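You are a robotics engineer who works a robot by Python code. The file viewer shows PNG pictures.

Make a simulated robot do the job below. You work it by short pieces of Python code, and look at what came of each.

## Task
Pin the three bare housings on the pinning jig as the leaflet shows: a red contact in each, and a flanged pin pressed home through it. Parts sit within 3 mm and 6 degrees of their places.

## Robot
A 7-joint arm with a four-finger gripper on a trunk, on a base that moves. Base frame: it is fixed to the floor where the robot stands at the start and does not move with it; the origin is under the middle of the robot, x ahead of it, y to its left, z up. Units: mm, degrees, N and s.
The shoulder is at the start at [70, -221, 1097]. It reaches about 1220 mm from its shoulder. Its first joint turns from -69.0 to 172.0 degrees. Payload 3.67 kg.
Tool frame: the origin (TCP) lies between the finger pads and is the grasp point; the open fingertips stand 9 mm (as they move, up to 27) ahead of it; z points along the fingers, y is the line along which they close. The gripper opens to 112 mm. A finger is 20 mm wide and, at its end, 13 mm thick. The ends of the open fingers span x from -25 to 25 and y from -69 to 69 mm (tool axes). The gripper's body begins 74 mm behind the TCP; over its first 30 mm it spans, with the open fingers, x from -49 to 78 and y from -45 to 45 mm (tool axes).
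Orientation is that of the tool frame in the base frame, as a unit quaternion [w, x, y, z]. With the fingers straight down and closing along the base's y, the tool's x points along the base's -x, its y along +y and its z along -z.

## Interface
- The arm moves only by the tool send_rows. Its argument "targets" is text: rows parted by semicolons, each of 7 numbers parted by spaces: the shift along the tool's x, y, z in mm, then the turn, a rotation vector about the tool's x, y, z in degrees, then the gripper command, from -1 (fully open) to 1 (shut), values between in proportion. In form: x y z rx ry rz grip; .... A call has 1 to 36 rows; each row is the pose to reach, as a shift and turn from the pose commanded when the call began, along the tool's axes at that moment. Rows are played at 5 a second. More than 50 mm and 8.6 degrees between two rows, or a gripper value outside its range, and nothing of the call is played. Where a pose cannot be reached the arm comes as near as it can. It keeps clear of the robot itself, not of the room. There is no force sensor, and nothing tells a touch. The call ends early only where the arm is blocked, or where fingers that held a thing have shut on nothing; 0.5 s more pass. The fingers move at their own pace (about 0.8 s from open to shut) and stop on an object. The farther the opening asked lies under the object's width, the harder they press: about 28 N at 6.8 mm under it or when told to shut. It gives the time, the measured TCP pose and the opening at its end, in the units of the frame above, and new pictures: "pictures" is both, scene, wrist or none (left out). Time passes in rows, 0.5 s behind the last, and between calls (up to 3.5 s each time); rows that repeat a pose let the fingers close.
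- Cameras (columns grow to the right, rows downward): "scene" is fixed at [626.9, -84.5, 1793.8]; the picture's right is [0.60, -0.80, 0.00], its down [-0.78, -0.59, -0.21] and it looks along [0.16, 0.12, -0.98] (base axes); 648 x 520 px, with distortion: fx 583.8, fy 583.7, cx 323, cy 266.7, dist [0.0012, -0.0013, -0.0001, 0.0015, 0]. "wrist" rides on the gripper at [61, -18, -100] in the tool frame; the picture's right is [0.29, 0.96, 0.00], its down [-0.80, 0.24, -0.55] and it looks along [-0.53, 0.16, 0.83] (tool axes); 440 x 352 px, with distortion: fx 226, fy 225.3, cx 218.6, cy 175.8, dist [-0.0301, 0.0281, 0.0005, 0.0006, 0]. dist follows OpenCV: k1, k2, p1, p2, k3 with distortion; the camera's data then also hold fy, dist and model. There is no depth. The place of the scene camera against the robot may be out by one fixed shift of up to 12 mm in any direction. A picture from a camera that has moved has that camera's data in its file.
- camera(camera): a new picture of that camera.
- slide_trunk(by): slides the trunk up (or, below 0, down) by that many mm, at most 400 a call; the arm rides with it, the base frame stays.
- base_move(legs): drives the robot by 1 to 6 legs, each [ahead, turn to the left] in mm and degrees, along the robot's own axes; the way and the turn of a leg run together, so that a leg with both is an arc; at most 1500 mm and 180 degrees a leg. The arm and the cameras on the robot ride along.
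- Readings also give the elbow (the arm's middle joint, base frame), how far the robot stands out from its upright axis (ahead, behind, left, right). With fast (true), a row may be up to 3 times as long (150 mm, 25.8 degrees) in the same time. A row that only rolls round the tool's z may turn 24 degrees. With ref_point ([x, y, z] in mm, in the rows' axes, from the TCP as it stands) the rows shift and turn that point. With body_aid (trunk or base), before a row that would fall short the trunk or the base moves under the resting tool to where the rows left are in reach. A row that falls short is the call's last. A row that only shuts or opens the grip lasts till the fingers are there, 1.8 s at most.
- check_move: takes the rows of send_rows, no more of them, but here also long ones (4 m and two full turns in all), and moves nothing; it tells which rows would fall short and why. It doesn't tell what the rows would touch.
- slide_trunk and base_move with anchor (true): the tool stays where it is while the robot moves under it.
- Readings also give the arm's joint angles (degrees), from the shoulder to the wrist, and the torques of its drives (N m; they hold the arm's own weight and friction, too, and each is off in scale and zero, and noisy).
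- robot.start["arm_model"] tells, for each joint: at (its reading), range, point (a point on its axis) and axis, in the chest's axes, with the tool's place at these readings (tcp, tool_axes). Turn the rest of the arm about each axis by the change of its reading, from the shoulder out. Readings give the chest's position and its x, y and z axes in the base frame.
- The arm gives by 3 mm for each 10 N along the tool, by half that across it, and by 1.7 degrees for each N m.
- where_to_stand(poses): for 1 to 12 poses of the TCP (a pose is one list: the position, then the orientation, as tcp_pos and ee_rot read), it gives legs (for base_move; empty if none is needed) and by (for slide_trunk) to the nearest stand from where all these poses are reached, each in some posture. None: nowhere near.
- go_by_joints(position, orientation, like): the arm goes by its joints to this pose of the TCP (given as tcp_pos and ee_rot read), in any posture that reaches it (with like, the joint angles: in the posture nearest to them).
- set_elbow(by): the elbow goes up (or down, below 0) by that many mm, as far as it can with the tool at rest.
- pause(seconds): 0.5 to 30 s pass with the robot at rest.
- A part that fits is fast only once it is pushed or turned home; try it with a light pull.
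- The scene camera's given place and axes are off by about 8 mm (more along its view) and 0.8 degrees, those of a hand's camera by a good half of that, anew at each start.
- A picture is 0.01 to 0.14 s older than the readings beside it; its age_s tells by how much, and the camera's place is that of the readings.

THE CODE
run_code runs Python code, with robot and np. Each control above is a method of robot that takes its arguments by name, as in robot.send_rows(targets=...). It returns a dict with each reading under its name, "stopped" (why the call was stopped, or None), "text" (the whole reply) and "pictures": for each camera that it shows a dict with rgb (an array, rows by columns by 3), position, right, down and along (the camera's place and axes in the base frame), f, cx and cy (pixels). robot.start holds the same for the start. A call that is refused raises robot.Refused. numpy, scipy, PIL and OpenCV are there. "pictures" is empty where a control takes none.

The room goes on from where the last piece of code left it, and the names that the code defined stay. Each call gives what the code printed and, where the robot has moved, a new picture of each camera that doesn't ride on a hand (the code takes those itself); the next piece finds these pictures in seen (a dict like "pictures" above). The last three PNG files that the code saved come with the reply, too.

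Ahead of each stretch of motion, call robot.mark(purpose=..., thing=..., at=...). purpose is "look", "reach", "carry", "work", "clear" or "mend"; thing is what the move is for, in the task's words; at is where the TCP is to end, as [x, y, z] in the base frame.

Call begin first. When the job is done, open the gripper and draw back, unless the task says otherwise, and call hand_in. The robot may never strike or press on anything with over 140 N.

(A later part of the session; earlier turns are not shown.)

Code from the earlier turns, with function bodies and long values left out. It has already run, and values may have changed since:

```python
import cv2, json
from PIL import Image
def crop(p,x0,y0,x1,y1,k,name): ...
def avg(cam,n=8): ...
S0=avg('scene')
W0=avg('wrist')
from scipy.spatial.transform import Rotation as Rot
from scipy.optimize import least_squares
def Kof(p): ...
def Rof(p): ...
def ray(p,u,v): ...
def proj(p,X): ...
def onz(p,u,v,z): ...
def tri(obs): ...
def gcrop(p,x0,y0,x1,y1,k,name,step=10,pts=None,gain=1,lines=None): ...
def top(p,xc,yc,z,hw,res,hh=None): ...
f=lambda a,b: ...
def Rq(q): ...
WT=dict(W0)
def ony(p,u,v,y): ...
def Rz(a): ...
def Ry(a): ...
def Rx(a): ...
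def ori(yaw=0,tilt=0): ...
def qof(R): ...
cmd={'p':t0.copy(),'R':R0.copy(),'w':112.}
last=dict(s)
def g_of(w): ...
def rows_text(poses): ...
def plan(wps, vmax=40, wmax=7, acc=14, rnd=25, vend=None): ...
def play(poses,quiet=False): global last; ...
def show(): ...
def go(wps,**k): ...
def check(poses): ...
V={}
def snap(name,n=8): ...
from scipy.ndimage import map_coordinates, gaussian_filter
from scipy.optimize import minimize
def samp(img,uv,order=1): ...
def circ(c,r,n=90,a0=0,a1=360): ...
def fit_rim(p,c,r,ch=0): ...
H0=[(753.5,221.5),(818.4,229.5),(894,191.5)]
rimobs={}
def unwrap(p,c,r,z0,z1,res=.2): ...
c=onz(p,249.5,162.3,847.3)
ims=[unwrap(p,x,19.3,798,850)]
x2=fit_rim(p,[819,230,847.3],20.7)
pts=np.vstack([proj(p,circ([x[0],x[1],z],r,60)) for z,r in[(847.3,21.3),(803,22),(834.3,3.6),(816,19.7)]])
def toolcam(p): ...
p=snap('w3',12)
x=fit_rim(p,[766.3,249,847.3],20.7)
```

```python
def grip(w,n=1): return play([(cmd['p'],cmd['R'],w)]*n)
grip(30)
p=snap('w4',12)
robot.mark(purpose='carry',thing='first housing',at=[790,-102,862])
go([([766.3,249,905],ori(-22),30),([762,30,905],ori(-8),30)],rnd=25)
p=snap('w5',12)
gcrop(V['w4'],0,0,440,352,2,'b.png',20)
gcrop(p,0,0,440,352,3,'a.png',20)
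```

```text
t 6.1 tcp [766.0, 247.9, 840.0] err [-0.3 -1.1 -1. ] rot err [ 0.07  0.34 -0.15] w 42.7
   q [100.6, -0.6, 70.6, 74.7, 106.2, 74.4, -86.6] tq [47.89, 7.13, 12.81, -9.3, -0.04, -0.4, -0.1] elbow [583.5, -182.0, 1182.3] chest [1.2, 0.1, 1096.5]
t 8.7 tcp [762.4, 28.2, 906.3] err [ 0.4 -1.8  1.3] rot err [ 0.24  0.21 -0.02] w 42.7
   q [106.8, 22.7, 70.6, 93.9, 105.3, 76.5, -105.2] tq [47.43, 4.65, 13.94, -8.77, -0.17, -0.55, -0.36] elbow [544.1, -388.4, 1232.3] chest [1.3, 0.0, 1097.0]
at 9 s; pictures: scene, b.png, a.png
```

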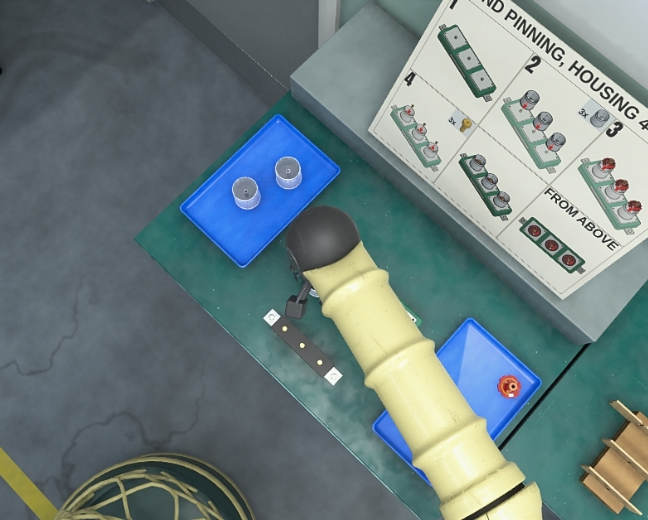

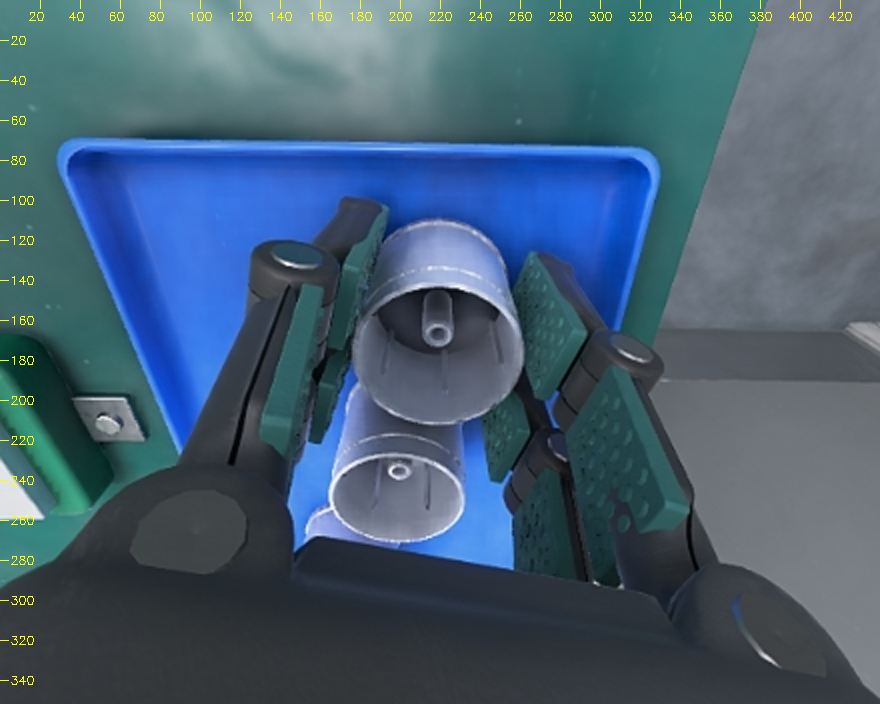

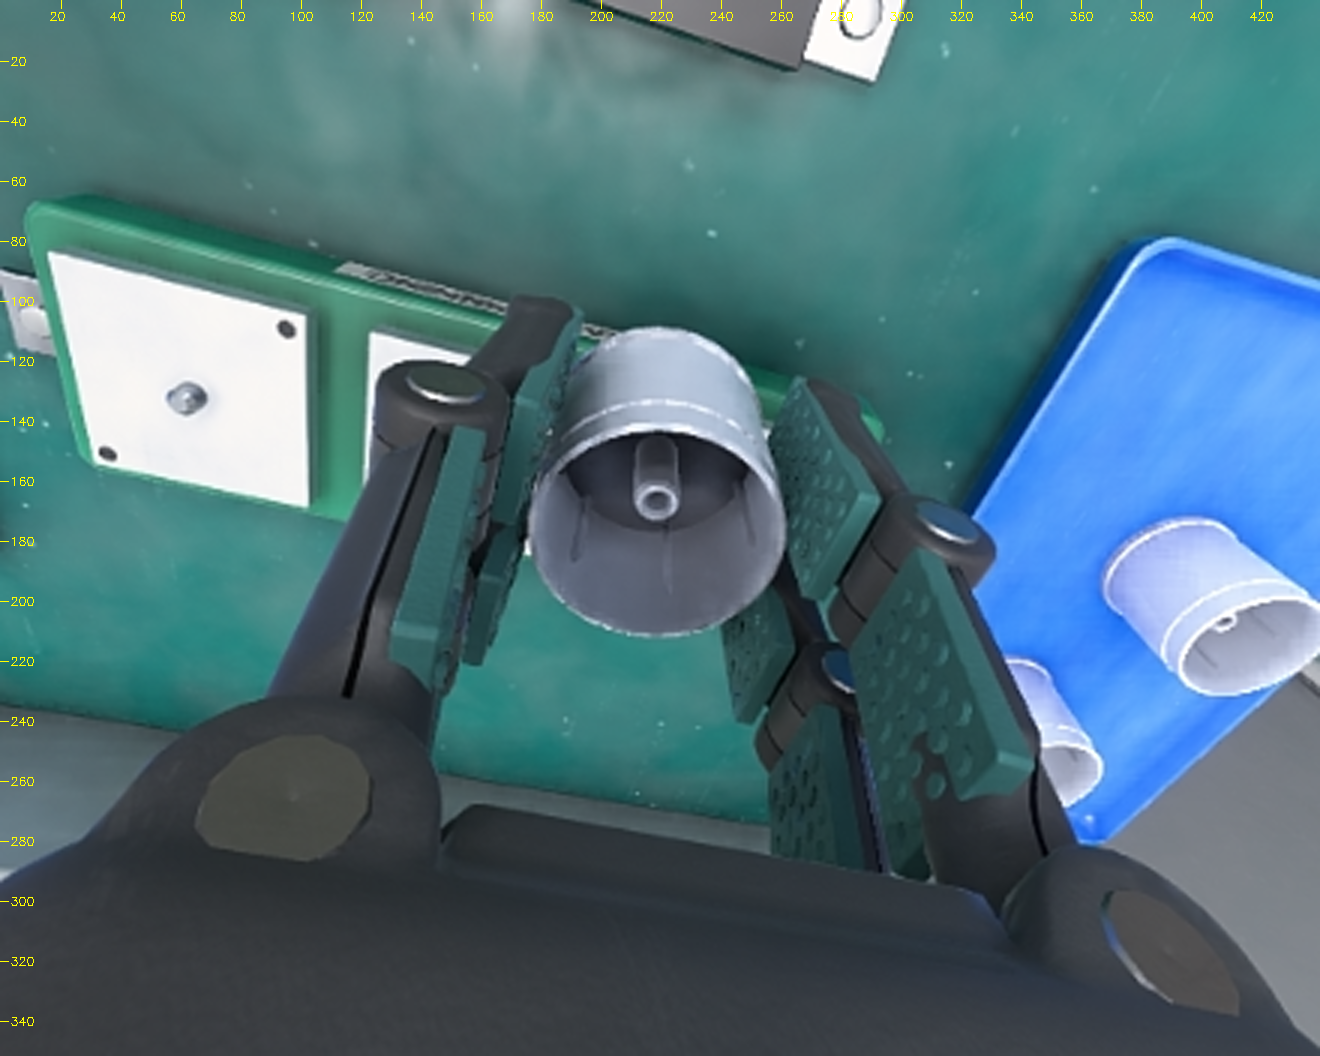

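```python
from scipy.ndimage import maximum_filter, median_filter, binary_erosion
def subpeak(g,u,v):
    du=(g[v,u+1]-g[v,u-1])/2; dv=(g[v+1,u]-g[v-1,u])/2
    Hh=np.array([[g[v,u+1]-2*g[v,u]+g[v,u-1],(g[v+1,u+1]-g[v+1,u-1]-g[v-1,u+1]+g[v-1,u-1])/4],[0,g[v+1,u]-2*g[v,u]+g[v-1,u]]]);Hh[1,0]=Hh[0,1]
    e=np.linalg.eigvalsh(Hh)
    if e[1]>=0 or e[0]/e[1]>4: return None
    return np.array([u,v])-np.linalg.solve(Hh,[du,dv])
def specks(p,th=4):
    f=p['f32'];r=f[...,0]; g=gaussian_filter(r,.9)-gaussian_filter(r,2.2)
    m=cv2.medianBlur(p['rgb'],7).astype(float)
    mat=(m[...,1]-m[...,0]>14)&(abs(m[...,1]-m[...,2])<22)&(m[...,1]>70)
    gm=np.hypot(*np.gradient(gaussian_filter(m[...,1],1)))<4
    mat=binary_erosion(mat&gm,iterations=3)
    out=[]
    for v,u in zip(*np.nonzero((g==maximum_filter(g,5))&(g>th)&mat)):
        q=subpeak(g,u,v)
        if q is not None: out.append(q)
    return np.array(out).reshape(-1,2)
def blob(p,uv,sg=1.5,sign=-1,rad=4,ch=0):
    r=p['f32'][...,ch]*sign; g=gaussian_filter(r,sg)
    u,v=int(round(uv[0])),int(round(uv[1]))
    if not(rad+1<u<r.shape[1]-rad-2 and rad+1<v<r.shape[0]-rad-2): return None
    g2=g-gaussian_filter(r,sg*1.5)
    w=g2[v-rad:v+rad+1,u-rad:u+rad+1]; j,i=np.unravel_index(w.argmax(),w.shape)
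    return subpeak(g,u-rad+i,v-rad+j)
import matplotlib
```

```text
Traceback (most recent call last):
  File "code14", line 27, in <module>
    import matplotlib
ModuleNotFoundError: No module named 'matplotlib'
at 9 s; pictures: none, as the robot has not moved
```

```python
im=top(S0,790,60,803,300,.5,200)
cols=[(255,0,0),(255,255,0),(255,0,255),(0,0,0),(255,128,0),(0,0,255),(255,255,255)]
for (n,p),c in zip(list(V.items())+[('S',S0)],cols):
    sp=specks(p,3 if n=='S' else 4);p['sp']=sp;print(n,len(sp))
    for uv in sp:
        X=onz(p,*uv,800); cv2.circle(im,(int((360-X[1])*2),int((990-X[0])*2)),3,c,1)
Image.fromarray(im).save('a.png')
gcrop(V['w5'],5,70,125,180,9,'b.png')
```

```text
w0 60
w1 48
w2 41
w3 28
w4 19
w5 39
S 117
at 9 s; pictures: a.png, b.png
```

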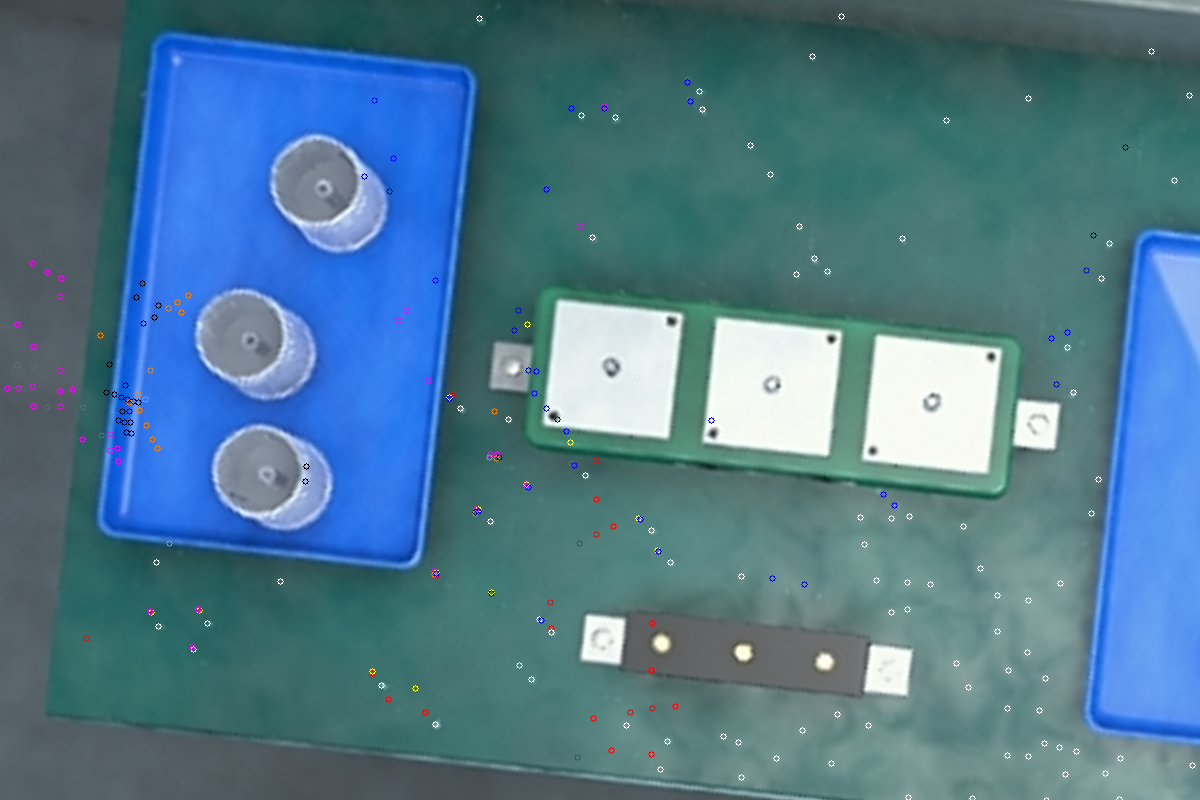

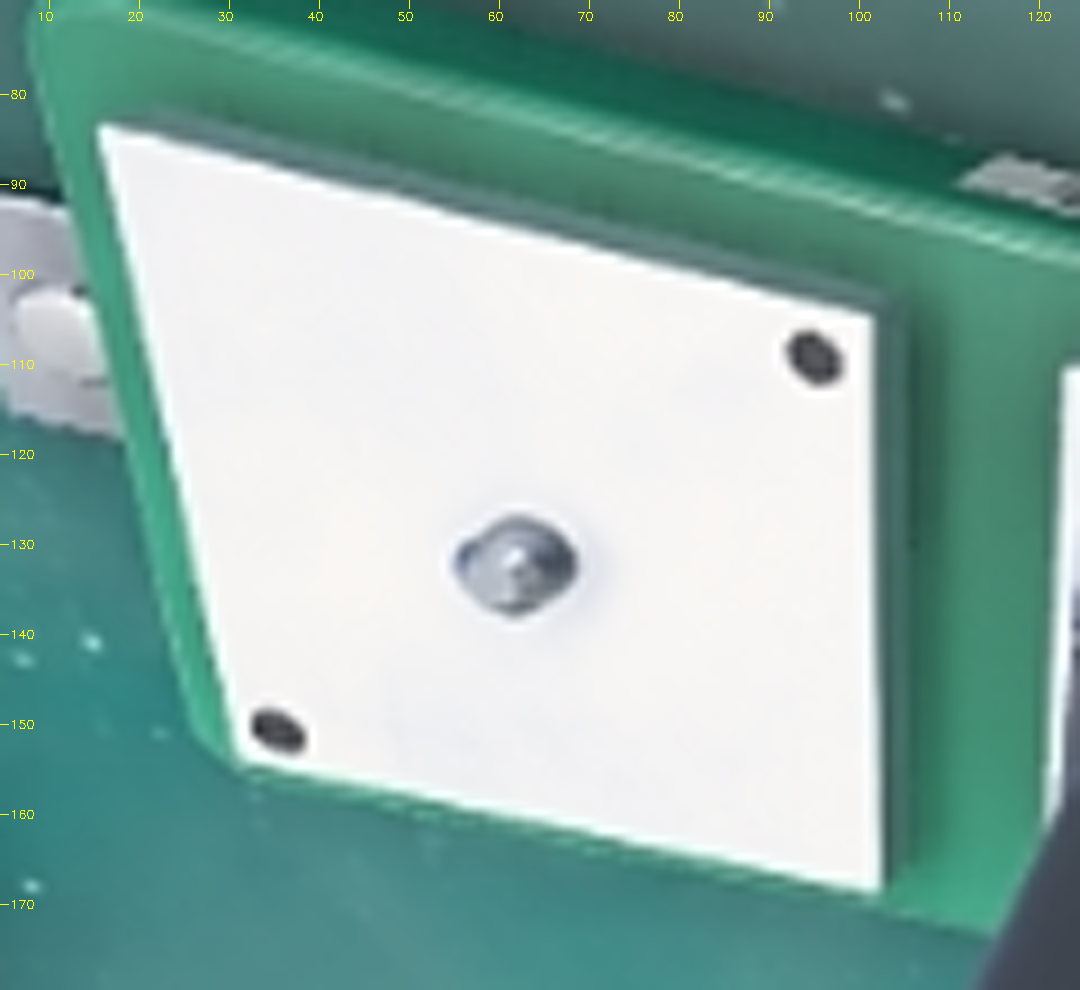

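```python
from scipy.sparse import lil_matrix
CT=np.array([60.8,-17.9,-99.3]); RCT=Rof(WT)   # nominal camera in tool
B=dict(he=np.zeros(6),S=np.r_[5.,5.5,0,0,0,0],jig=np.array([800,-22,-6.3,79.5,31,26,824.]),zb=800.,dev={})
def jigpts(j):
    cx,cy,yaw,pitch,h,sc_,z=j; R=Rz(yaw); o={}
    for i in range(3):
        c=np.array([0,(1-i)*pitch,0])
        for nm,d in dict(c=(0,0),sf=(-sc_,sc_),sb=(sc_,-sc_),fl=(-h,h),fr=(-h,-h),bl=(h,h),br=(h,-h)).items():
            o[nm+str(i+1)]=np.array([cx,cy,z])+R@(c+[d[0],d[1],0])
    return o
def withpose(p,pos,R):
    q=dict(p);q['position']=pos;q['right'],q['down'],q['along']=R;return q
def rv(v): return Rot.from_rotvec(v,degrees=True).as_matrix()
def cam(n,he=None,dev=None,S=None):
    if n=='S':
        S=B['S'] if S is None else S
        return withpose(S0,S0['position']+S[:3],Rof(S0)@rv(S[3:]).T)
    p=V[n]; he=B['he'] if he is None else he; dev=B['dev'].get(n,np.zeros(6)) if dev is None else dev
    Rt,tt=toolpose(n,dev)
    return withpose(p,tt+Rt@(CT+he[:3]),RCT@rv(he[3:]).T@Rt.T)
def toolpose(n,dev=None):
    p=V[n]; dev=B['dev'].get(n,np.zeros(6)) if dev is None else dev
    if 'Rt' not in p: p['Rt']=Rof(p).T@RCT; p['tt']=p['position']-p['Rt']@CT
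    return rv(dev[3:])@p['Rt'],p['tt']+dev[:3]
def tcam(n):
    he=B['he'];return withpose(V[n],CT+he[:3],RCT@rv(he[3:]).T)
def centroid(p,uv,rad):
    g=p['f32'][...,0];u,v=int(round(uv[0])),int(round(uv[1]))
    if not(rad<u<g.shape[1]-rad-1 and rad<v<g.shape[0]-rad-1): return None
    k=6;w=cv2.resize(g[v-rad:v+rad+1,u-rad:u+rad+1],None,fx=k,fy=k,interpolation=cv2.INTER_CUBIC)
    hi=np.percentile(w,85); lo=np.percentile(w,1)
    if hi-lo<60: return None
    n,lab,st,ce=cv2.connectedComponentsWithStats((w<lo+(hi-lo)*.5).astype(np.uint8))
    best=None
    for i in range(1,n):
        x,y,ww,hh,a=st[i]
        if x==0 or y==0 or x+ww==w.shape[1] or y+hh==w.shape[0] or a<k*k*1.5 or a<.55*ww*hh: continue
        c=(ce[i]+.5)/k-.5+[u-rad,v-rad]
        if best is None or np.linalg.norm(c-uv)<np.linalg.norm(best-uv): best=c
    return best
def edgepts(p,A,Bp,inside,n=12,rng=4,ch=0,minc=60):
    out=[]
    for t in np.linspace(.08,.92,n):
        X=A+(Bp-A)*t; a,b,c=proj(p,[X,X+(Bp-A)*.01,X+(inside-X)*.01]); 
        if (X-p['position'])@p['along']<20 or not(6<a[0]<p['rgb'].shape[1]-7 and 6<a[1]<p['rgb'].shape[0]-7): continue
        d=(b-a)/np.linalg.norm(b-a); nn=np.array([-d[1],d[0]]); nn*=np.sign(nn@(c-a))
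        s_=np.arange(-rng,rng+.01,.1); col=samp(p['f32'],a+s_[:,None]*nn,1); pr=col[:,ch]
        g=gaussian_filter(pr,6,order=1,mode='nearest'); i=g.argmax()
        if i<18 or i>len(s_)-19: continue
        lo,hi=col[i-18],col[i+18]
        if hi[0]-lo[0]<minc or hi.min()<130 or np.ptp(hi)>40 or lo[1]-lo[0]<12: continue
        out.append(a+s_[i]*nn)
    return out
OBS={}
def observe(n,rad=None):
    p=cam(n); J=jigpts(B['jig']); o=dict(pt=[],ed=[])
    for k,X in J.items():
        if k[0]=='s' and (X-p['position'])@p['along']>20:
            uv=proj(p,X)[0]; r=int(np.clip(p['f']*6/((X-p['position'])@p['along']),4,14))
            c=centroid(p,uv,r)
            if c is not None and np.linalg.norm(onz(p,*c,X[2])-X)<3: o['pt'].append((k,c))
    for i in '123':
        for a,b in(('fl','fr'),('fr','br'),('br','bl'),('bl','fl')):
            e=edgepts(p,J[a+i],J[b+i],J['c'+i],rng=4 if n=='S' else 6)
            if len(e)>=3: o['ed'].append((a+i,b+i,np.array(e)))
    if 'sp' not in p:
        (S0 if n=='S' else V[n])['sp']=specks(p)
    OBS[n]=o
    return n,[k for k,_ in o['pt']],[(a,b,len(e)) for a,b,e in o['ed']]
def rays(p,uv):
    n=cv2.undistortPoints(np.array(uv,float).reshape(-1,1,2),Kof(p),np.array(p['dist'],float))[:,0]
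    return np.c_[n,np.ones(len(n))]@Rof(p)
def onzs(p,uv,z):
    d=rays(p,uv);return p['position']+d*((z-p['position'][2])/d[:,2])[:,None]
def tracks(names,tol=1.6):
    items=[]
    for n in names:
        p=cam(n)
        if len(p['sp']): items+=[(n,uv,X[:2]) for uv,X in zip(p['sp'],onzs(p,p['sp'],B['zb']))]
    from scipy.cluster.hierarchy import fclusterdata
    lab=fclusterdata(np.array([i[2] for i in items]),tol,criterion='distance',method='average')
    T=[]
    for l in set(lab):
        it=[items[i] for i in np.nonzero(lab==l)[0]]
        ns=[i[0] for i in it]
        if len(set(ns))==len(ns) and len(ns)>=2 and np.ptp([cam(n)['position'] for n in ns],axis=0).max()>25: T.append(it)
    return T
FREE={}  # name -> (X0,[(view,uv)])
FING=[]  # (uv, function giving residuals from the ray in tool frame)
def jigres(p,o,J,bias):
    r=[]
    if o['pt']: r.append((proj(p,[J[k] for k,_ in o['pt']])-np.array([c for _,c in o['pt']])).ravel()/.25)
    for a,b,e in o['ed']:
        d=rays(p,e); nn=np.cross(J[a]-p['position'],J[b]-p['position']); nn/=np.linalg.norm((Rof(p)@nn)[:2])
        r.append((d@nn*p['f']+bias)/.5)
    return np.concatenate(r) if r else np.zeros(0)
def BA(names,tol=1.6,sd=(.4,.12)):
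    T=tracks(names+['S'],tol); F=list(FREE)
    x0=np.r_[B['he'],B['S'],B['jig'],B['zb'],B.get('bias',[0,0]),np.concatenate([B['dev'].get(n,np.zeros(6)) for n in names]),np.concatenate([np.mean([i[2] for i in t],0) for t in T]),np.array([FREE[k][0] for k in F]).ravel()]
    o0=22;o1=o0+6*len(names);o2=o1+2*len(T)
    idx={n:([j for j,t in enumerate(T) for i in t if i[0]==n],np.array([i[1] for t in T for i in t if i[0]==n])) for n in names+['S']}
    fidx={n:([j for j,k in enumerate(F) for m,uv in FREE[k][1] if m==n],np.array([uv for k in F for m,uv in FREE[k][1] if m==n])) for n in names+['S']}
    def res(x,sp=None):
        r=[];dep=[]
        def add(v,cols): 
            r.append(v)
            if sp is not None: dep.extend([cols]*len(v))
        add(x[:6]/[3,3,3,.5,.5,.5],range(6));add(x[6:12]/[10,10,14,.8,.8,.8],range(6,12))
        tc=withpose(W0,CT+x[:3],RCT@rv(x[3:6]).T)
        for f in FING: add(f(tc),range(6))
        J=jigpts(x[12:19]);P=np.c_[x[o1:o2].reshape(-1,2),np.full(len(T),x[19])];Q=x[o2:].reshape(-1,3)
        for k,n in enumerate(names+['S']):
            if n=='S': p=cam(n,S=x[6:12]);cols=list(range(6,22))
            else:
                d=x[o0+6*k:o0+6*k+6];p=cam(n,x[:6],d);cols=list(range(6))+list(range(12,22))+list(range(o0+6*k,o0+6*k+6)); add(d/np.repeat(sd,3),cols)
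            add(jigres(p,OBS[n],J,x[20+(n=='S')]),cols)
            if idx[n][0]:
                e=(proj(p,P[idx[n][0]])-idx[n][1])/.3
                if sp is None: r.append(e.ravel())
                else:
                    for j,ee in zip(idx[n][0],e): add(ee,cols+[o1+2*j,o1+2*j+1])
            if fidx[n][0]:
                e=(proj(p,Q[fidx[n][0]])-fidx[n][1])/.25
                for j,ee in zip(fidx[n][0],e): add(ee,cols+[o2+3*j,o2+3*j+1,o2+3*j+2])
        if sp is not None:
            M=lil_matrix((len(dep),len(x)),dtype=int)
            for i,c in enumerate(dep): M[i,list(c)]=1
            return M
        return np.concatenate(r)
    from scipy.optimize._numdiff import approx_derivative, group_columns
    M=res(x0,1).tocsr();grp=group_columns(M);x=x0
    for it in range(10):
        r=res(x);w=1/(1+(r/2)**2)**.5
        Jm=approx_derivative(res,x,method='2-point',abs_step=1e-4,sparsity=(M,grp)).toarray()*w[:,None]
        A=Jm.T@Jm+1e-6*np.eye(len(x)); x=x-np.linalg.solve(A,Jm.T@(r*w))
    r=res(x);sdv=np.sqrt(np.diag(np.linalg.inv(A)))
    B.update(he=x[:6],S=x[6:12],jig=x[12:19],zb=x[19],bias=x[20:22],map=x[o1:o2].reshape(-1,2))
    for k,n in enumerate(names): B['dev'][n]=x[o0+6*k:o0+6*k+6]
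    for j,k in enumerate(F): FREE[k]=(x[o2+3*j:o2+3*j+3],FREE[k][1])
    print('tracks',len(T),'med',np.median(abs(r)),'out',(abs(r)>3).mean());print('he',x[:6],sdv[:6]);print('S',x[6:12]);print('jig',x[12:19],sdv[12:19],'zb',x[19],'bias',x[20:22])
    for n in names: print(n,B['dev'][n],'tcp reading-est',V[n]['tcp']-toolpose(n)[1],'cmd-est',V[n]['cmd']['p']-toolpose(n)[1])
    for j,k in enumerate(F): print(k,FREE[k][0],sdv[o2+3*j:o2+3*j+3])
print(tri([(W0,100.3,210.9),(V['w2'],33,115.7)]),onz(V['w5'],95,109.3,822),onz(V['w5'],35.3,150.7,822))
print([onz(cam('S'),*uv,822) for uv in[(299.8,257.3),(343.4,256.2),(368.1,320.4),(412.5,319.5)]])
```

```text
(array([785.05,  84.42, 825.84]), [array([ 0.1, -0.1]), array([-0.4,  0.1])]) [767.81 -72.18 822.  ] [ 814.89 -131.22  822.  ]
[array([784.3 ,  85.81, 822.  ]), array([830.71,  27.58, 822.  ]), array([767.37, -70.89, 822.  ]), array([ 813.24, -129.07,  822.  ])]
at 9 s; pictures: none, as the robot has not moved
```

```python
B['jig']=np.array([798.5,-21.8,-6.3,78.5,30.7,26,825.])
for n in ['w0','w1','w2','w3','w5','S']: print(observe(n))
def rimuv(n,c):
    p=cam(n);x=fit_rim(p,c,20.7);return (n,proj(p,[x[0],x[1],c[2]])[0])
FREE['h1a']=(np.array([753.8,221.2,847.3]),[rimuv(n,[753.8,221.2,847.3]) for n in('w0','w1','S')])
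FREE['h1b']=(np.array([765.5,249.2,847.3]),[rimuv(n,[765.5,249.2,847.3]) for n in('w2','w3')])
FREE['h2']=(np.array([818.6,229.5,847.3]),[rimuv(n,[818.6,229.5,847.3]) for n in('w0','w1','w2','w3','S')])
FREE['h3']=(np.array([892.3,194.4,847.3]),[rimuv(n,[892.3,194.4,847.3]) for n in('w1','w2','S')])
NM=['w0','w1','w2','w3','w5']
BA(NM,2.2)
for n in NM+['S']: print(observe(n))
BA(NM,1.3)
```

```text
('w0', ['sf1'], [('fl1', 'fr1', 3), ('bl1', 'fl1', 12)])
('w1', [], [])
('w2', ['sf1'], [('fl1', 'fr1', 4), ('br1', 'bl1', 5), ('bl1', 'fl1', 12)])
('w3', [], [('bl1', 'fl1', 6)])
('w5', ['sf3', 'sb3'], [('fl2', 'fr2', 5), ('fr2', 'br2', 9), ('fl3', 'fr3', 12), ('fr3', 'br3', 12), ('br3', 'bl3', 12), ('bl3', 'fl3', 12)])
('S', ['sf1', 'sb1', 'sf2', 'sb2', 'sf3', 'sb3'], [('fl1', 'fr1', 12), ('fr1', 'br1', 12), ('br1', 'bl1', 12), ('bl1', 'fl1', 12), ('fl2', 'fr2', 12), ('fr2', 'br2', 12), ('br2', 'bl2', 11), ('bl2', 'fl2', 12), ('fl3', 'fr3', 12), ('fr3', 'br3', 12), ('br3', 'bl3', 11), ('bl3', 'fl3', 12)])
tracks 25 med 0.17167826846000367 out 0.0
he [ 0.21  2.53 -0.35  0.    0.12 -0.02] [1.37 1.36 2.94 0.11 0.09 0.12]
S [-1.25 10.59 -5.88 -0.08 -0.4  -0.07]
jig [797.65 -18.67  -6.36  78.02  30.54  25.94 826.41] [1.34 1.36 0.13 0.18 0.23 0.11 2.98] zb 799.0389978035424 bias [-0.34 -0.11]
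w0 [ 0.14  0.09  0.02  0.09 -0.04  0.01] tcp reading-est [-0.3  -0.21 -0.45] cmd-est [-0.3  -0.21 -0.45]
w1 [-0.09  0.22  0.22  0.01  0.01 -0.05] tcp reading-est [0.56 0.58 0.98] cmd-est [ 1.46 -0.62  0.58]
w2 [-0.41 -0.26 -0.13  0.    0.1   0.06] tcp reading-est [-0.26 -0.28 -0.5 ] cmd-est [0.04 0.82 0.3 ]
w3 [ 0.06  0.04  0.04 -0.04 -0.   -0.  ] tcp reading-est [ 1.6   0.15 -0.22] cmd-est [2.3  1.05 0.48]
w5 [ 0.25 -0.11 -0.14 -0.08 -0.02 -0.01] tcp reading-est [1.74 0.26 0.46] cmd-est [ 1.34  2.06 -0.84]
h1a [753.99 224.2  845.84] [1.4  1.41 3.09]
h1b [765.62 251.65 847.03] [1.33 1.39 3.06]
h2 [818.5  232.33 846.5 ] [1.34 1.38 3.  ]
h3 [891.81 196.99 846.66] [1.48 1.4  3.03]
('w0', ['sf1'], [('fl1', 'fr1', 3), ('bl1', 'fl1', 11)])
('w1', [], [])
('w2', ['sf1'], [('fl1', 'fr1', 4), ('br1', 'bl1', 5), ('bl1', 'fl1', 12)])
('w3', [], [('bl1', 'fl1', 5)])
('w5', ['sf3', 'sb3'], [('fl2', 'fr2', 5), ('fr2', 'br2', 9), ('fl3', 'fr3', 12), ('fr3', 'br3', 12), ('br3', 'bl3', 12), ('bl3', 'fl3', 12)])
('S', ['sf1', 'sb1', 'sf2', 'sb2', 'sf3', 'sb3'], [('fl1', 'fr1', 12), ('fr1', 'br1', 12), ('br1', 'bl1', 11), ('bl1', 'fl1', 11), ('fl2', 'fr2', 12), ('fr2', 'br2', 12), ('br2', 'bl2', 11), ('bl2', 'fl2', 12), ('fl3', 'fr3', 12), ('fr3', 'br3', 12), ('br3', 'bl3', 11), ('bl3', 'fl3', 12)])
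tracks 29 med 0.1725491324647474 out 0.0
he [ 0.2   2.59 -0.36 -0.    0.11 -0.02] [1.37 1.35 2.94 0.11 0.09 0.12]
S [-2.19 12.48 -6.02 -0.19 -0.46 -0.08]
jig [797.65 -18.56  -6.36  78.    30.61  25.93 826.49] [1.34 1.36 0.13 0.18 0.24 0.11 2.98] zb 799.036610307443 bias [-0.25 -0.07]
w0 [ 0.11  0.1   0.03  0.08 -0.05  0.  ] tcp reading-est [-0.27 -0.22 -0.45] cmd-est [-0.27 -0.22 -0.45]
w1 [-0.08  0.19  0.21  0.02  0.01 -0.04] tcp reading-est [0.55 0.6  0.99] cmd-est [ 1.45 -0.6   0.59]
w2 [-0.39 -0.28 -0.12  0.01  0.11  0.06] tcp reading-est [-0.28 -0.26 -0.51] cmd-est [0.02 0.84 0.29]
w3 [ 0.06  0.03  0.05 -0.03 -0.01 -0.01] tcp reading-est [ 1.6   0.16 -0.24] cmd-est [2.3  1.06 0.46]
w5 [ 0.26 -0.07 -0.17 -0.09 -0.01 -0.01] tcp reading-est [1.72 0.23 0.49] cmd-est [ 1.32  2.03 -0.81]
h1a [753.95 224.21 846.01] [1.4  1.4  3.09]
h1b [765.65 251.69 847.08] [1.33 1.38 3.05]
h2 [818.48 232.37 846.59] [1.34 1.38 3.  ]
h3 [891.74 197.04 846.75] [1.47 1.39 3.03]
at 9 s; pictures: none, as the robot has not moved
```

```python
def held_rim(n,zt):
    tc=tcam(n); x=fit_rim(tc,[0,0,zt],20.65); return x
for n in('w3','w4','w5'):
    tc=tcam(n);x=fit_rim(tc,[1,3 if n=='w3' else 1.5,-6.55],20.65);print(n,x)
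tc=tcam('w5')
pts=np.vstack([proj(tc,circ([x[0],x[1],-6.55+z],r,60)) for z,r in[(0,21.3),(44.3,22),(12.6,3.7),(31.3,19.5)]])
gcrop(tc,165,90,290,220,9,'a.png',pts=pts)
print([ony(tcam('w2'),*uv,y) for uv,y in[((157,96),-40),((153,128),-40),((298,139),40),((282.5,165),40)]])
print([ony(tcam('w0'),*uv,y) for uv,y in[((117.3,93),-56),((115.5,130),-56),((114,147.5),-56),((112.5,177),-56),((330.5,154.7),56),((311.8,183),56),((303.5,195.7),56),((288.7,218),56)]])
Image.fromarray(np.hstack([gcrop(V['w2'],125,80,175,180,10,None,gain=1.3),gcrop(V['w2'],255,125,335,225,10,None,gain=1.3)])).save('b.png')
```

```text
w3 [-0.08  4.06 20.74]
w4 [-0.28  3.05 20.8 ]
w5 [-0.36  3.01 20.87]
[array([ 19.03, -40.  ,  35.32]), array([ -2.49, -40.  ,  37.7 ]), array([25.28, 40.  , 12.06]), array([ 7.11, 40.  , 14.  ])]
[array([ 20.58, -56.  ,  17.05]), array([  0.  , -56.  ,  17.23]), array([-10.63, -56.  ,  16.26]), array([-31.67, -56.  ,  16.09]), array([24.97, 56.  ,  3.33]), array([ 5.92, 56.  ,  3.73]), array([-3.68, 56.  ,  3.85]), array([-22.75,  56.  ,   4.25])]
at 9 s; pictures: a.png, b.png
```

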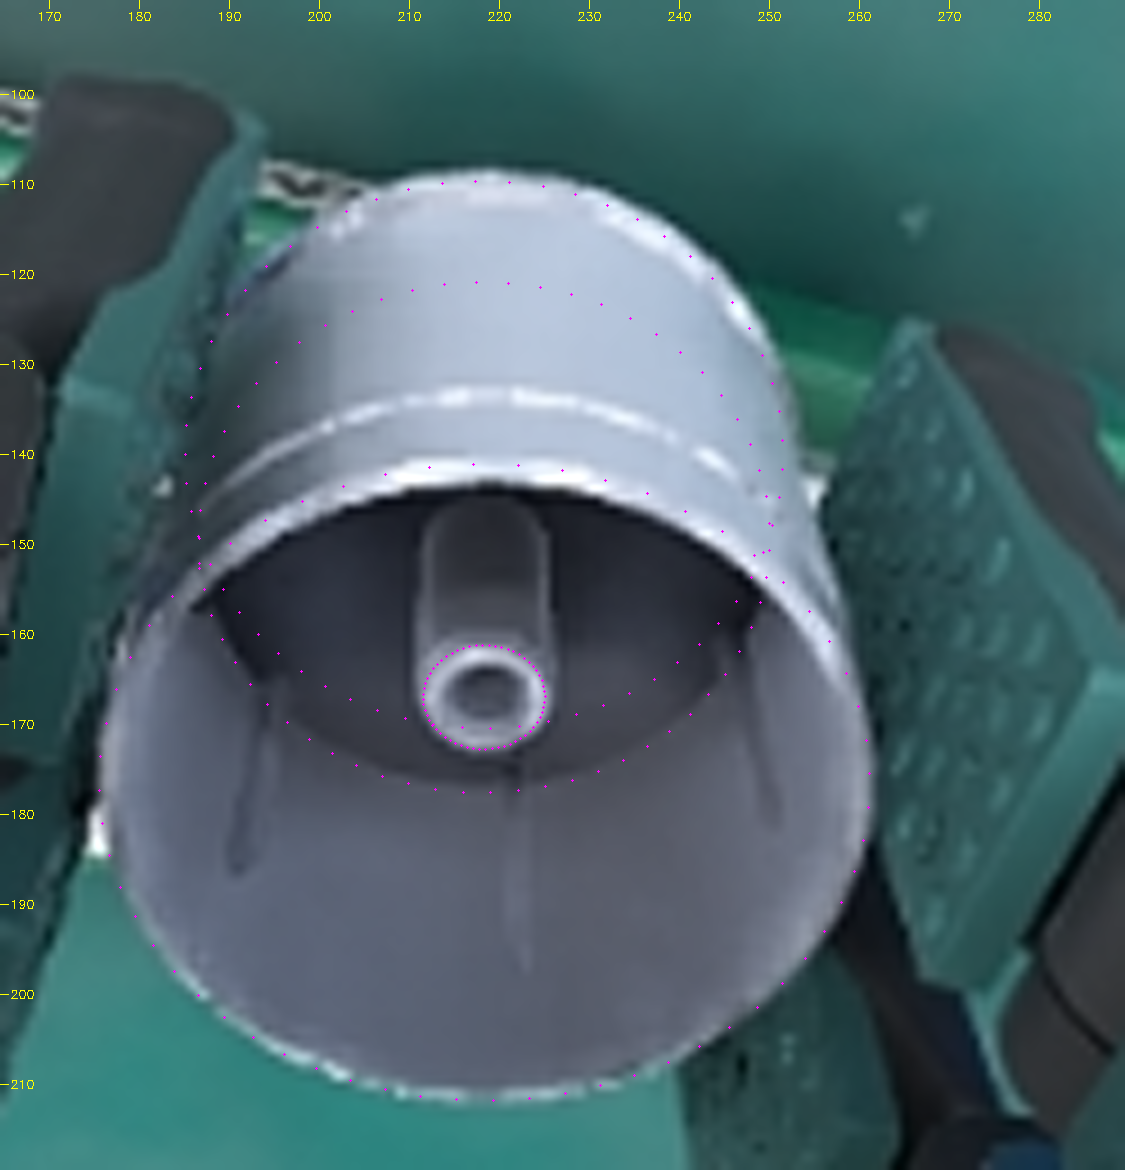

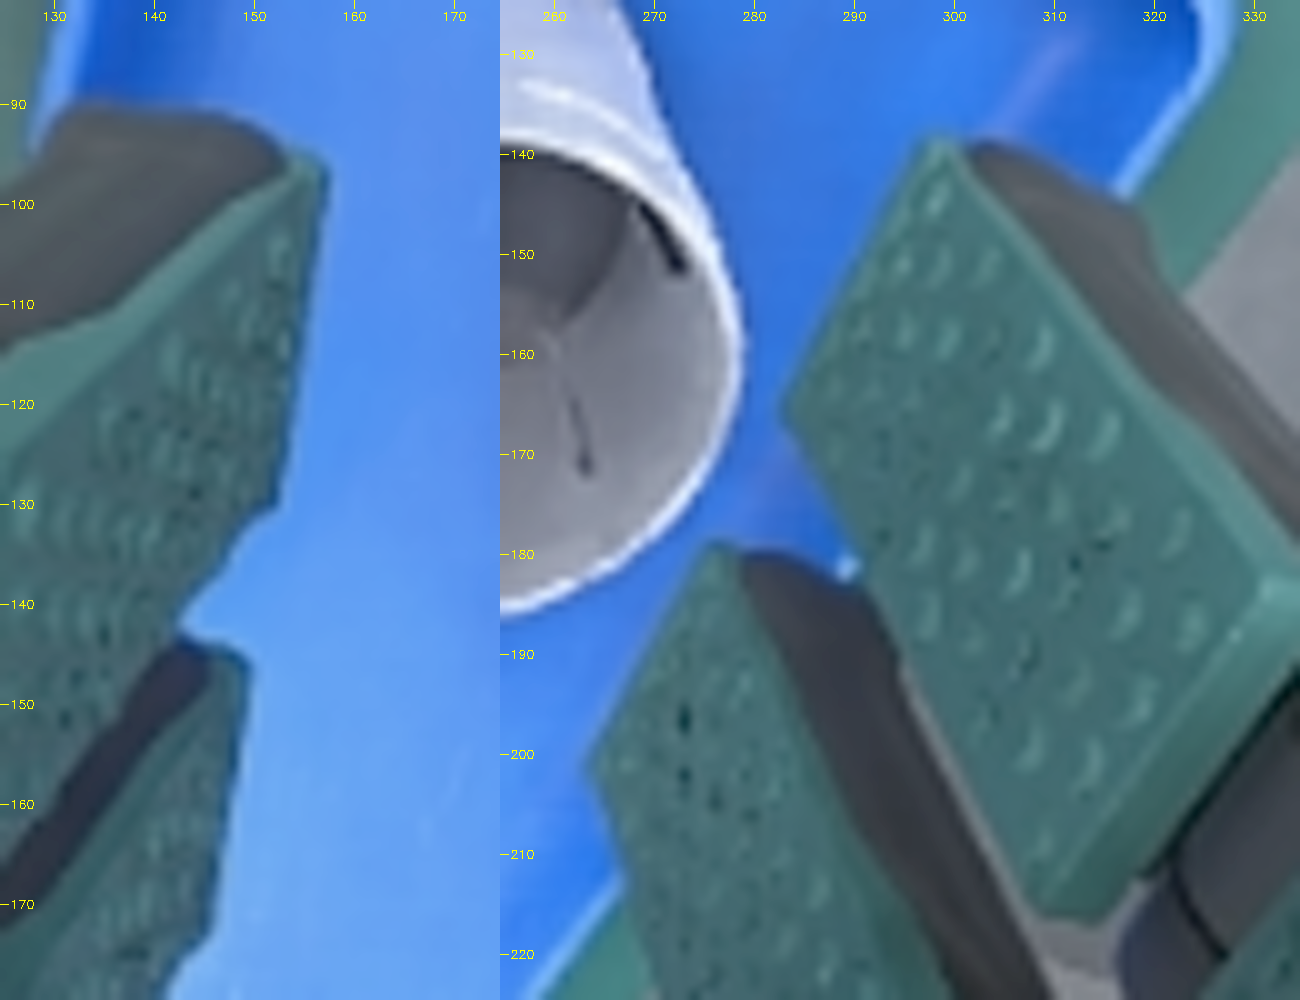

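```python
FL=[(117.3,93),(115.5,130),(114,147.5),(112.5,177)];FR=[(330.5,154.7),(311.8,183),(303.5,195.7),(288.7,218)]
def ony_(p,uv,y):
    d=rays(p,uv);return p['position']+d*((y-p['position'][1])/d[:,1])[:,None]
def f1(tc):
    L=ony_(tc,FL,-56);R_=ony_(tc,FR,56)
    return np.array([(L[:,2].mean()-R_[:,2].mean())/1.5,(L[:,0].mean()+R_[:,0].mean())/2/.4,((L[:,2].mean()+R_[:,2].mean())/2-9)/.7])
uvh=proj(tcam('w5'),[x[0],x[1],-6.55])
def f2(tc): return np.array([onzs(tc,uvh,tc['position'][2]+93.1)[0,1]/.3])
FING[:]=[f1,f2]
BA(NM,1.3)
J=jigpts(B['jig']);print(J['c1'],J['c2'],J['c3'])
zt=tcam('w5')['position'][2]+93.1
hx=fit_rim(tcam('w5'),[.5,0,zt],20.7);print(hx,zt)
Image.fromarray(unwrap(cam('w3'),FREE['h1b'][0],19.3,798,850)).save('a.png')
```

```text
tracks 29 med 0.17079773082950422 out 0.0
he [ 1.01 -0.39  0.4   0.    0.16 -0.06] [0.43 0.3  0.71 0.1  0.09 0.12]
S [-2.35  9.19 -7.21 -0.16 -0.41 -0.02]
jig [796.4  -21.22  -6.31  77.96  30.58  25.92 825.7 ] [0.64 0.51 0.14 0.18 0.24 0.1  0.84] zb 798.2884026391342 bias [-0.27 -0.08]
w0 [ 0.06  0.1   0.04  0.07 -0.04 -0.01] tcp reading-est [-0.22 -0.22 -0.46] cmd-est [-0.22 -0.22 -0.46]
w1 [-0.35  0.29  0.21  0.03  0.05 -0.05] tcp reading-est [0.82 0.51 0.99] cmd-est [ 1.72 -0.69  0.59]
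w2 [-0.89 -0.1  -0.12  0.01  0.09  0.06] tcp reading-est [ 0.21 -0.43 -0.51] cmd-est [0.51 0.67 0.29]
w3 [ 0.49 -0.29  0.07 -0.05 -0.03  0.01] tcp reading-est [ 1.16  0.48 -0.26] cmd-est [1.86 1.38 0.44]
w5 [ 0.33 -0.   -0.2  -0.08 -0.03 -0.  ] tcp reading-est [1.66 0.16 0.52] cmd-est [ 1.26  1.96 -0.78]
h1a [752.56 221.41 845.23] [0.68 0.42 1.16]
h1b [764.29 248.98 846.09] [0.68 0.39 1.07]
h2 [817.11 229.66 845.69] [0.7 0.4 0.9]
h3 [890.27 194.37 845.9 ] [0.86 0.5  0.97]
[804.96  56.27 825.7 ] [796.4  -21.22 825.7 ] [787.84 -98.71 825.7 ]
[ 0.56  0.06 20.86] -5.803709188184712
at 9 s; pictures: a.png
```

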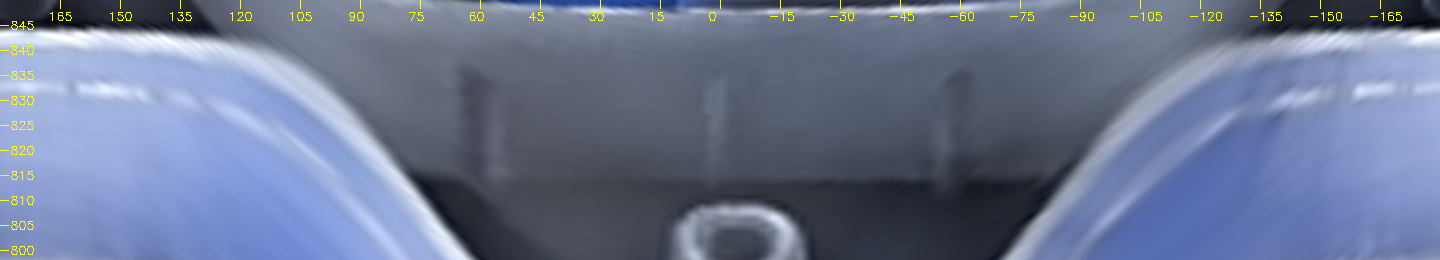

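```python
def locate(n,sd=(.6,.12),verbose=True):
    B['dev'][n]=np.zeros(6)
    for it in range(2):
        info=observe(n);J=jigpts(B['jig']);p=cam(n);M=np.zeros((0,3));U=np.zeros((0,2))
        if len(p['sp']):
            X=onzs(p,p['sp'],B['zb']); D=np.linalg.norm(X[:,None,:2]-B['map'][None],axis=2); ok=D.min(1)<1.8
            M=np.c_[B['map'][D.argmin(1)[ok]],np.full(ok.sum(),B['zb'])];U=p['sp'][ok]
        def res(d):
            q=cam(n,dev=d)
            return np.r_[d/np.repeat(sd,3),jigres(q,OBS[n],J,B['bias'][0]),((proj(q,M)-U)/.4).ravel() if len(M) else []]
        B['dev'][n]=least_squares(res,B['dev'][n],loss='cauchy',f_scale=2).x
    R,t=toolpose(n)
    if verbose: print(n,'pts',info[1],'edges',sum(e[2] for e in info[2]),'specks',len(M),'dev',B['dev'][n],'tcp est',t,'cmd-est',V[n]['cmd']['p']-t,'rot',Rot.from_matrix(R@V[n]['cmd']['R'].T).as_rotvec(degrees=True))
    return R,t
def jigover(n):
    J=jigpts(B['jig']);P=[]
    for i in '123':
        for a,b in(('fl','fr'),('fr','br'),('br','bl'),('bl','fl')): P+=list(np.linspace(J[a+i],J[b+i],12))
        P+=[J['sf'+i],J['sb'+i],J['c'+i]]
    P=np.array(P);p=cam(n);P=P[(P-p['position'])@p['along']>30]
    return proj(p,P)
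tgt=J['c3']+[.56,0,49]+np.array([1.2,.8,0])
go([(tgt+[0,0,22],ori(.4),30),(tgt,ori(.4),30)],rnd=20,vend=8)
p=snap('w6',12);R,t=locate('w6')
hx=fit_rim(tcam('w6'),[.5,0,zt],20.7);print(hx,'bottom-peg',t+R@[hx[0],hx[1],zt+44.5]-J['c3'])
gcrop(p,0,0,440,352,3,'a.png',20,pts=jigover('w6'))
```

```text
t 10.8 tcp [788.6, -100.0, 874.5] err [-1.   -2.09 -0.2 ] rot err [-0.23 -0.12 -0.29] w 42.7
   q [105.6, 33.0, 67.8, 95.4, 102.0, 75.8, -121.8] tq [46.54, 2.27, 14.89, -8.23, -0.18, -0.28, -0.09] elbow [510.4, -475.8, 1207.6] chest [0.8, -0.4, 1097.3]
w6 pts ['sb1', 'sf2'] edges 80 specks 7 dev [-1.42 -0.05 -0.79 -0.03  0.11 -0.01] tcp est [785.82 -99.86 873.54] cmd-est [3.78 1.95 1.16] rot [-0.24 -0.07 -0.17]
[ 0.58  0.09 20.83] bottom-peg [-2.55 -1.23  9.14]
at 11 s; pictures: scene, a.png
```

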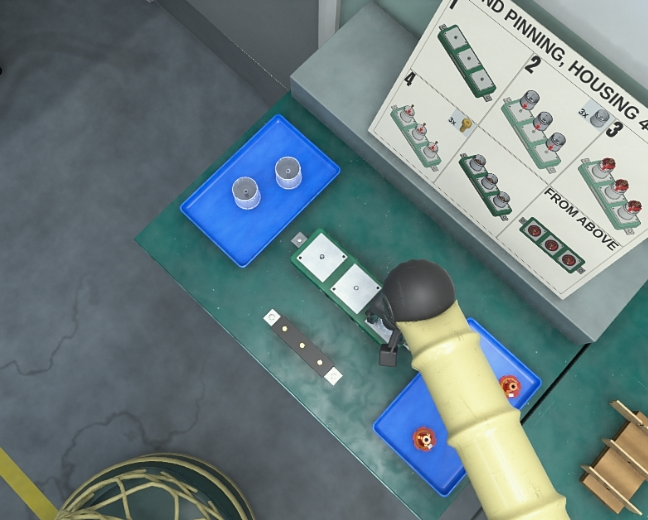

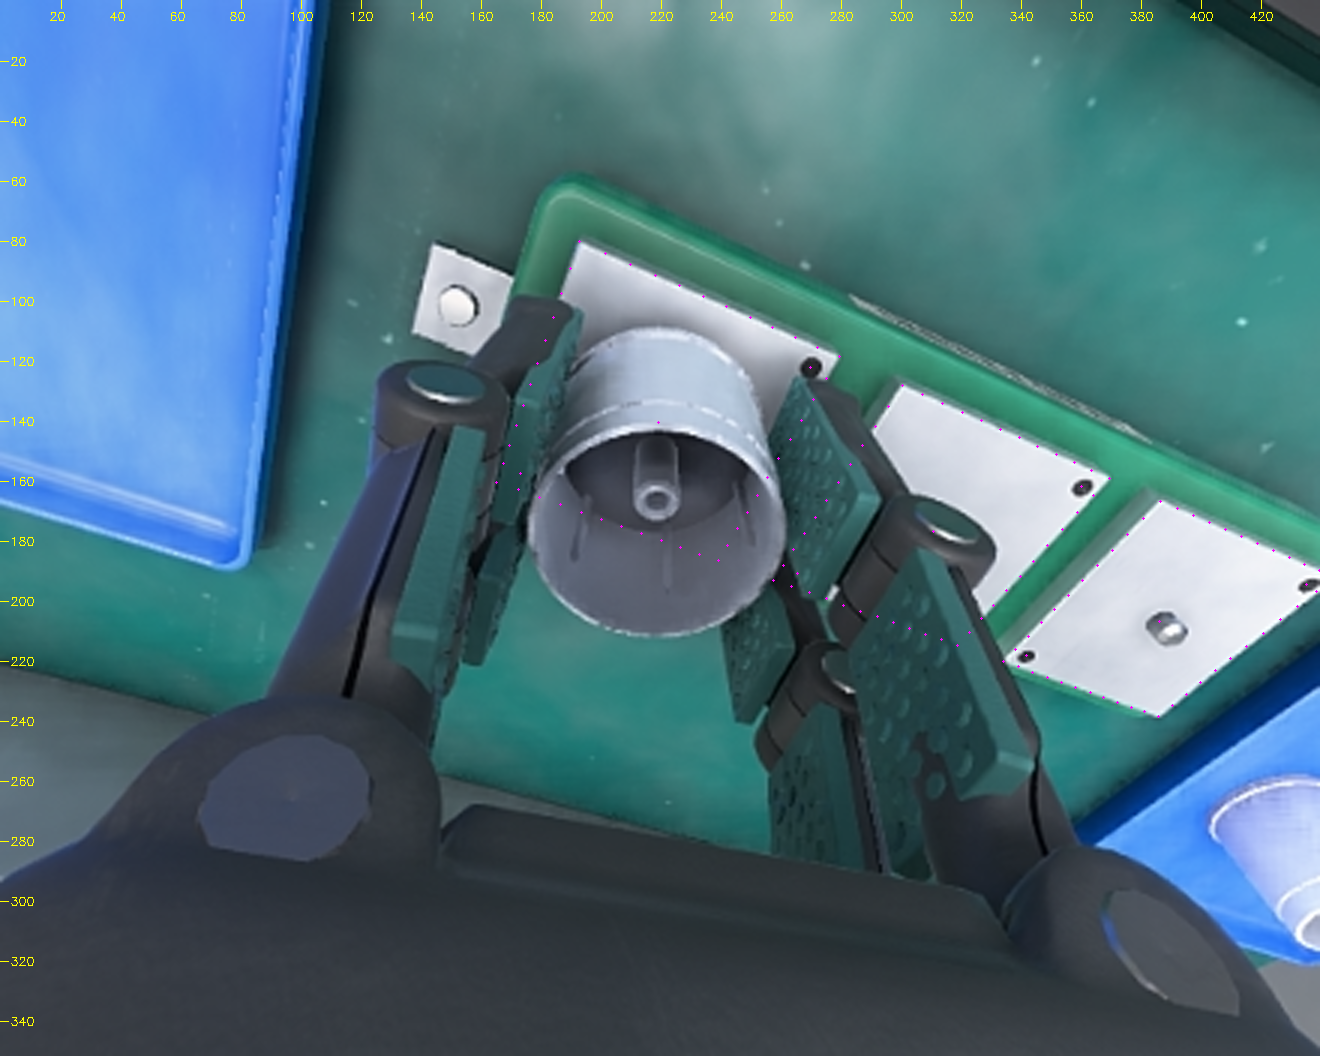

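```python
NM.append('w6');BA(NM,1.3)
J=jigpts(B['jig']);R,t=toolpose('w6')
zt=tcam('w6')['position'][2]+93.1
hx=fit_rim(tcam('w6'),[.5,0,zt],20.7);print(hx,'bottom-peg',t+R@[hx[0],hx[1],zt+44.5]-J['c3'])
pts=np.vstack([proj(cam('w6'),circ(J['c1']+[0,0,z],r,30)) for z,r in[(0,4),(4,4)]])
pts2=np.vstack([proj(cam('w5'),circ(J['c3']+[0,0,z],r,30)) for z,r in[(0,4),(4,4)]])
Image.fromarray(np.hstack([gcrop(V['w6'],373,194,403,224,20,None,pts=pts),gcrop(V['w5'],47,117,77,147,20,None,pts=pts2)])).save('a.png')
print(last['text'])
```

```text
tracks 34 med 0.16670403643666715 out 0.0016233766233766235
he [ 1.02 -0.44  0.39  0.08  0.14 -0.26] [0.42 0.28 0.7  0.08 0.08 0.09]
S [-3.15 13.73 -5.6  -0.45 -0.51  0.15]
jig [797.42 -21.05  -6.07  78.04  30.59  25.99 826.03] [0.5  0.35 0.09 0.12 0.2  0.08 0.77] zb 798.3354630423986 bias [-0.3 -0.1]
w0 [ 0.08 -0.05  0.02  0.02 -0.03 -0.03] tcp reading-est [-0.24 -0.07 -0.44] cmd-est [-0.24 -0.07 -0.44]
w1 [-0.26  0.32  0.22  0.03  0.03 -0.04] tcp reading-est [0.73 0.47 0.98] cmd-est [ 1.63 -0.73  0.58]
w2 [-0.73 -0.03 -0.07  0.03  0.1   0.08] tcp reading-est [ 0.06 -0.51 -0.56] cmd-est [0.36 0.59 0.24]
w3 [ 0.57 -0.21  0.06 -0.05 -0.06  0.01] tcp reading-est [ 1.08  0.4  -0.24] cmd-est [1.78 1.3  0.46]
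w5 [ 1.17  0.04  0.   -0.07 -0.05 -0.  ] tcp reading-est [0.81 0.12 0.32] cmd-est [ 0.41  1.92 -0.98]
w6 [-0.21 -0.05 -0.23 -0.    0.05 -0.  ] tcp reading-est [ 1.56 -0.13  0.4 ] cmd-est [2.56 1.96 0.6 ]
h1a [752.64 221.53 845.29] [0.66 0.41 1.13]
h1b [764.35 249.11 846.06] [0.66 0.38 1.05]
h2 [817.2  229.99 845.74] [0.65 0.37 0.87]
h3 [890.54 194.97 845.99] [0.78 0.43 0.93]
[ 0.64  0.11 20.82] bottom-peg [-2.67 -1.25  9.39]
clock: 10.8
tcp_pos: [788.6, -100.0, 874.5]
ee_rot: [0.001, -0.001, 1.0, -0.002]
grip_width: 42.7
joint angles: [105.6, 33.0, 67.8, 95.4, 102.0, 75.8, -121.8]
joint torques: [46.54, 2.27, 14.89, -8.23, -0.18, -0.28, -0.09]
elbow: [510.4, -475.8, 1207.6]
joints allow a turn about the tool's z of: [330.0, -50.0]
trunk travel left (down, up): [-545.0, 295.0]
robot x, y, heading: [0.5, 1.6, -0.2]
stands out: [848.0, 280.0, 300.0, 570.0]
chest position: [0.8, -0.4, 1097.3]
chest axes: [[1.0, -0.0002, -0.0001], [0.0002, 1.0, 0.0003], [0.0001, -0.0003, 1.0]]
at 11 s; pictures: a.png
```

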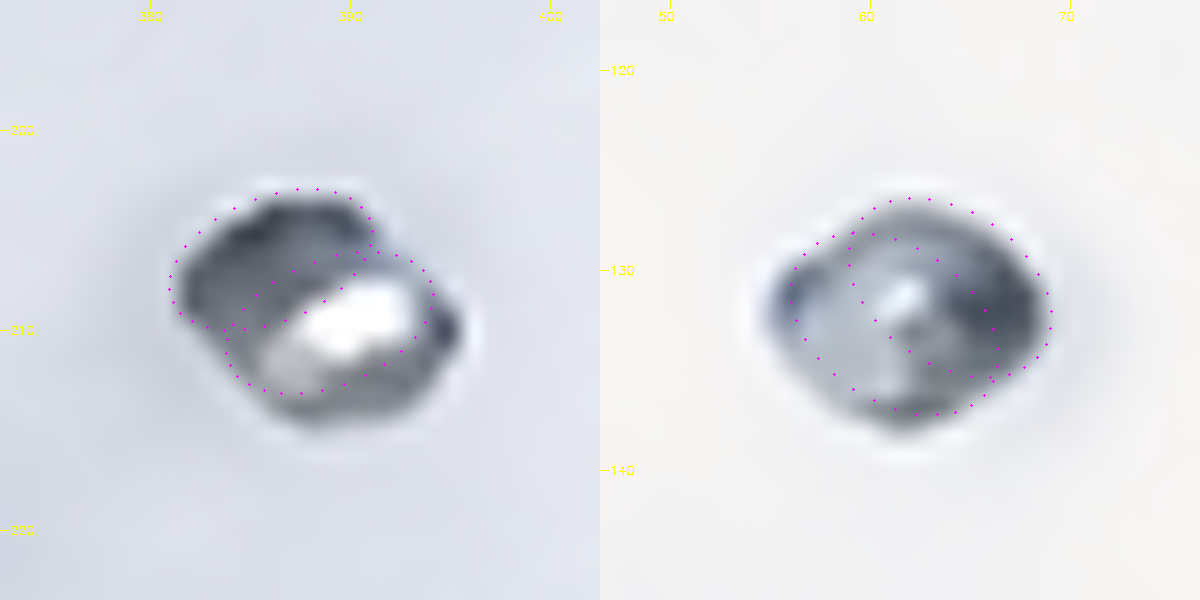

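```python
def rel(d,n=2,R=None,w=None):
    p0=cmd['p'].copy();R0_=cmd['R'];R1=R0_ if R is None else R; v=Rot.from_matrix(R1@R0_.T).as_rotvec(degrees=True)
    return [(p0+np.array(d)*(i+1)/n,rv(v*(i+1)/n)@R0_,cmd['w'] if w is None else w) for i in range(n)]
def hstate(n,k):
    p=snap(n,10);R,t=locate(n);J=jigpts(B['jig'])
    hx=fit_rim(tcam(n),[.5,0,zt],20.7); e=t+R@[hx[0],hx[1],zt+44.5]-J['c%d'%k];print('held',hx,'bottom-peg',e);return e
play(rel([2.7,1.25,-2.5]))
e=hstate('w7',3)
```

```text
t 11.6 tcp [791.6, -97.4, 871.8] err [-0.7  -0.74 -0.4 ] rot err [-0.23 -0.12 -0.29] w 42.7
   q [105.4, 32.7, 67.8, 94.8, 101.9, 75.7, -122.1] tq [45.19, 2.66, 13.87, -8.13, -0.29, -0.41, -0.18] elbow [512.8, -474.6, 1203.9] chest [0.9, -0.4, 1097.2]
w7 pts ['sb1', 'sf2', 'sf3'] edges 82 specks 12 dev [-0.27 -0.39  0.14 -0.03  0.05 -0.01] tcp est [790.32 -98.35 871.71] cmd-est [1.98 1.69 0.49] rot [-0.2  -0.16 -0.19]
held [ 0.65  0.1  20.81] bottom-peg [0.62 0.27 6.99]
at 12 s; pictures: scene
```

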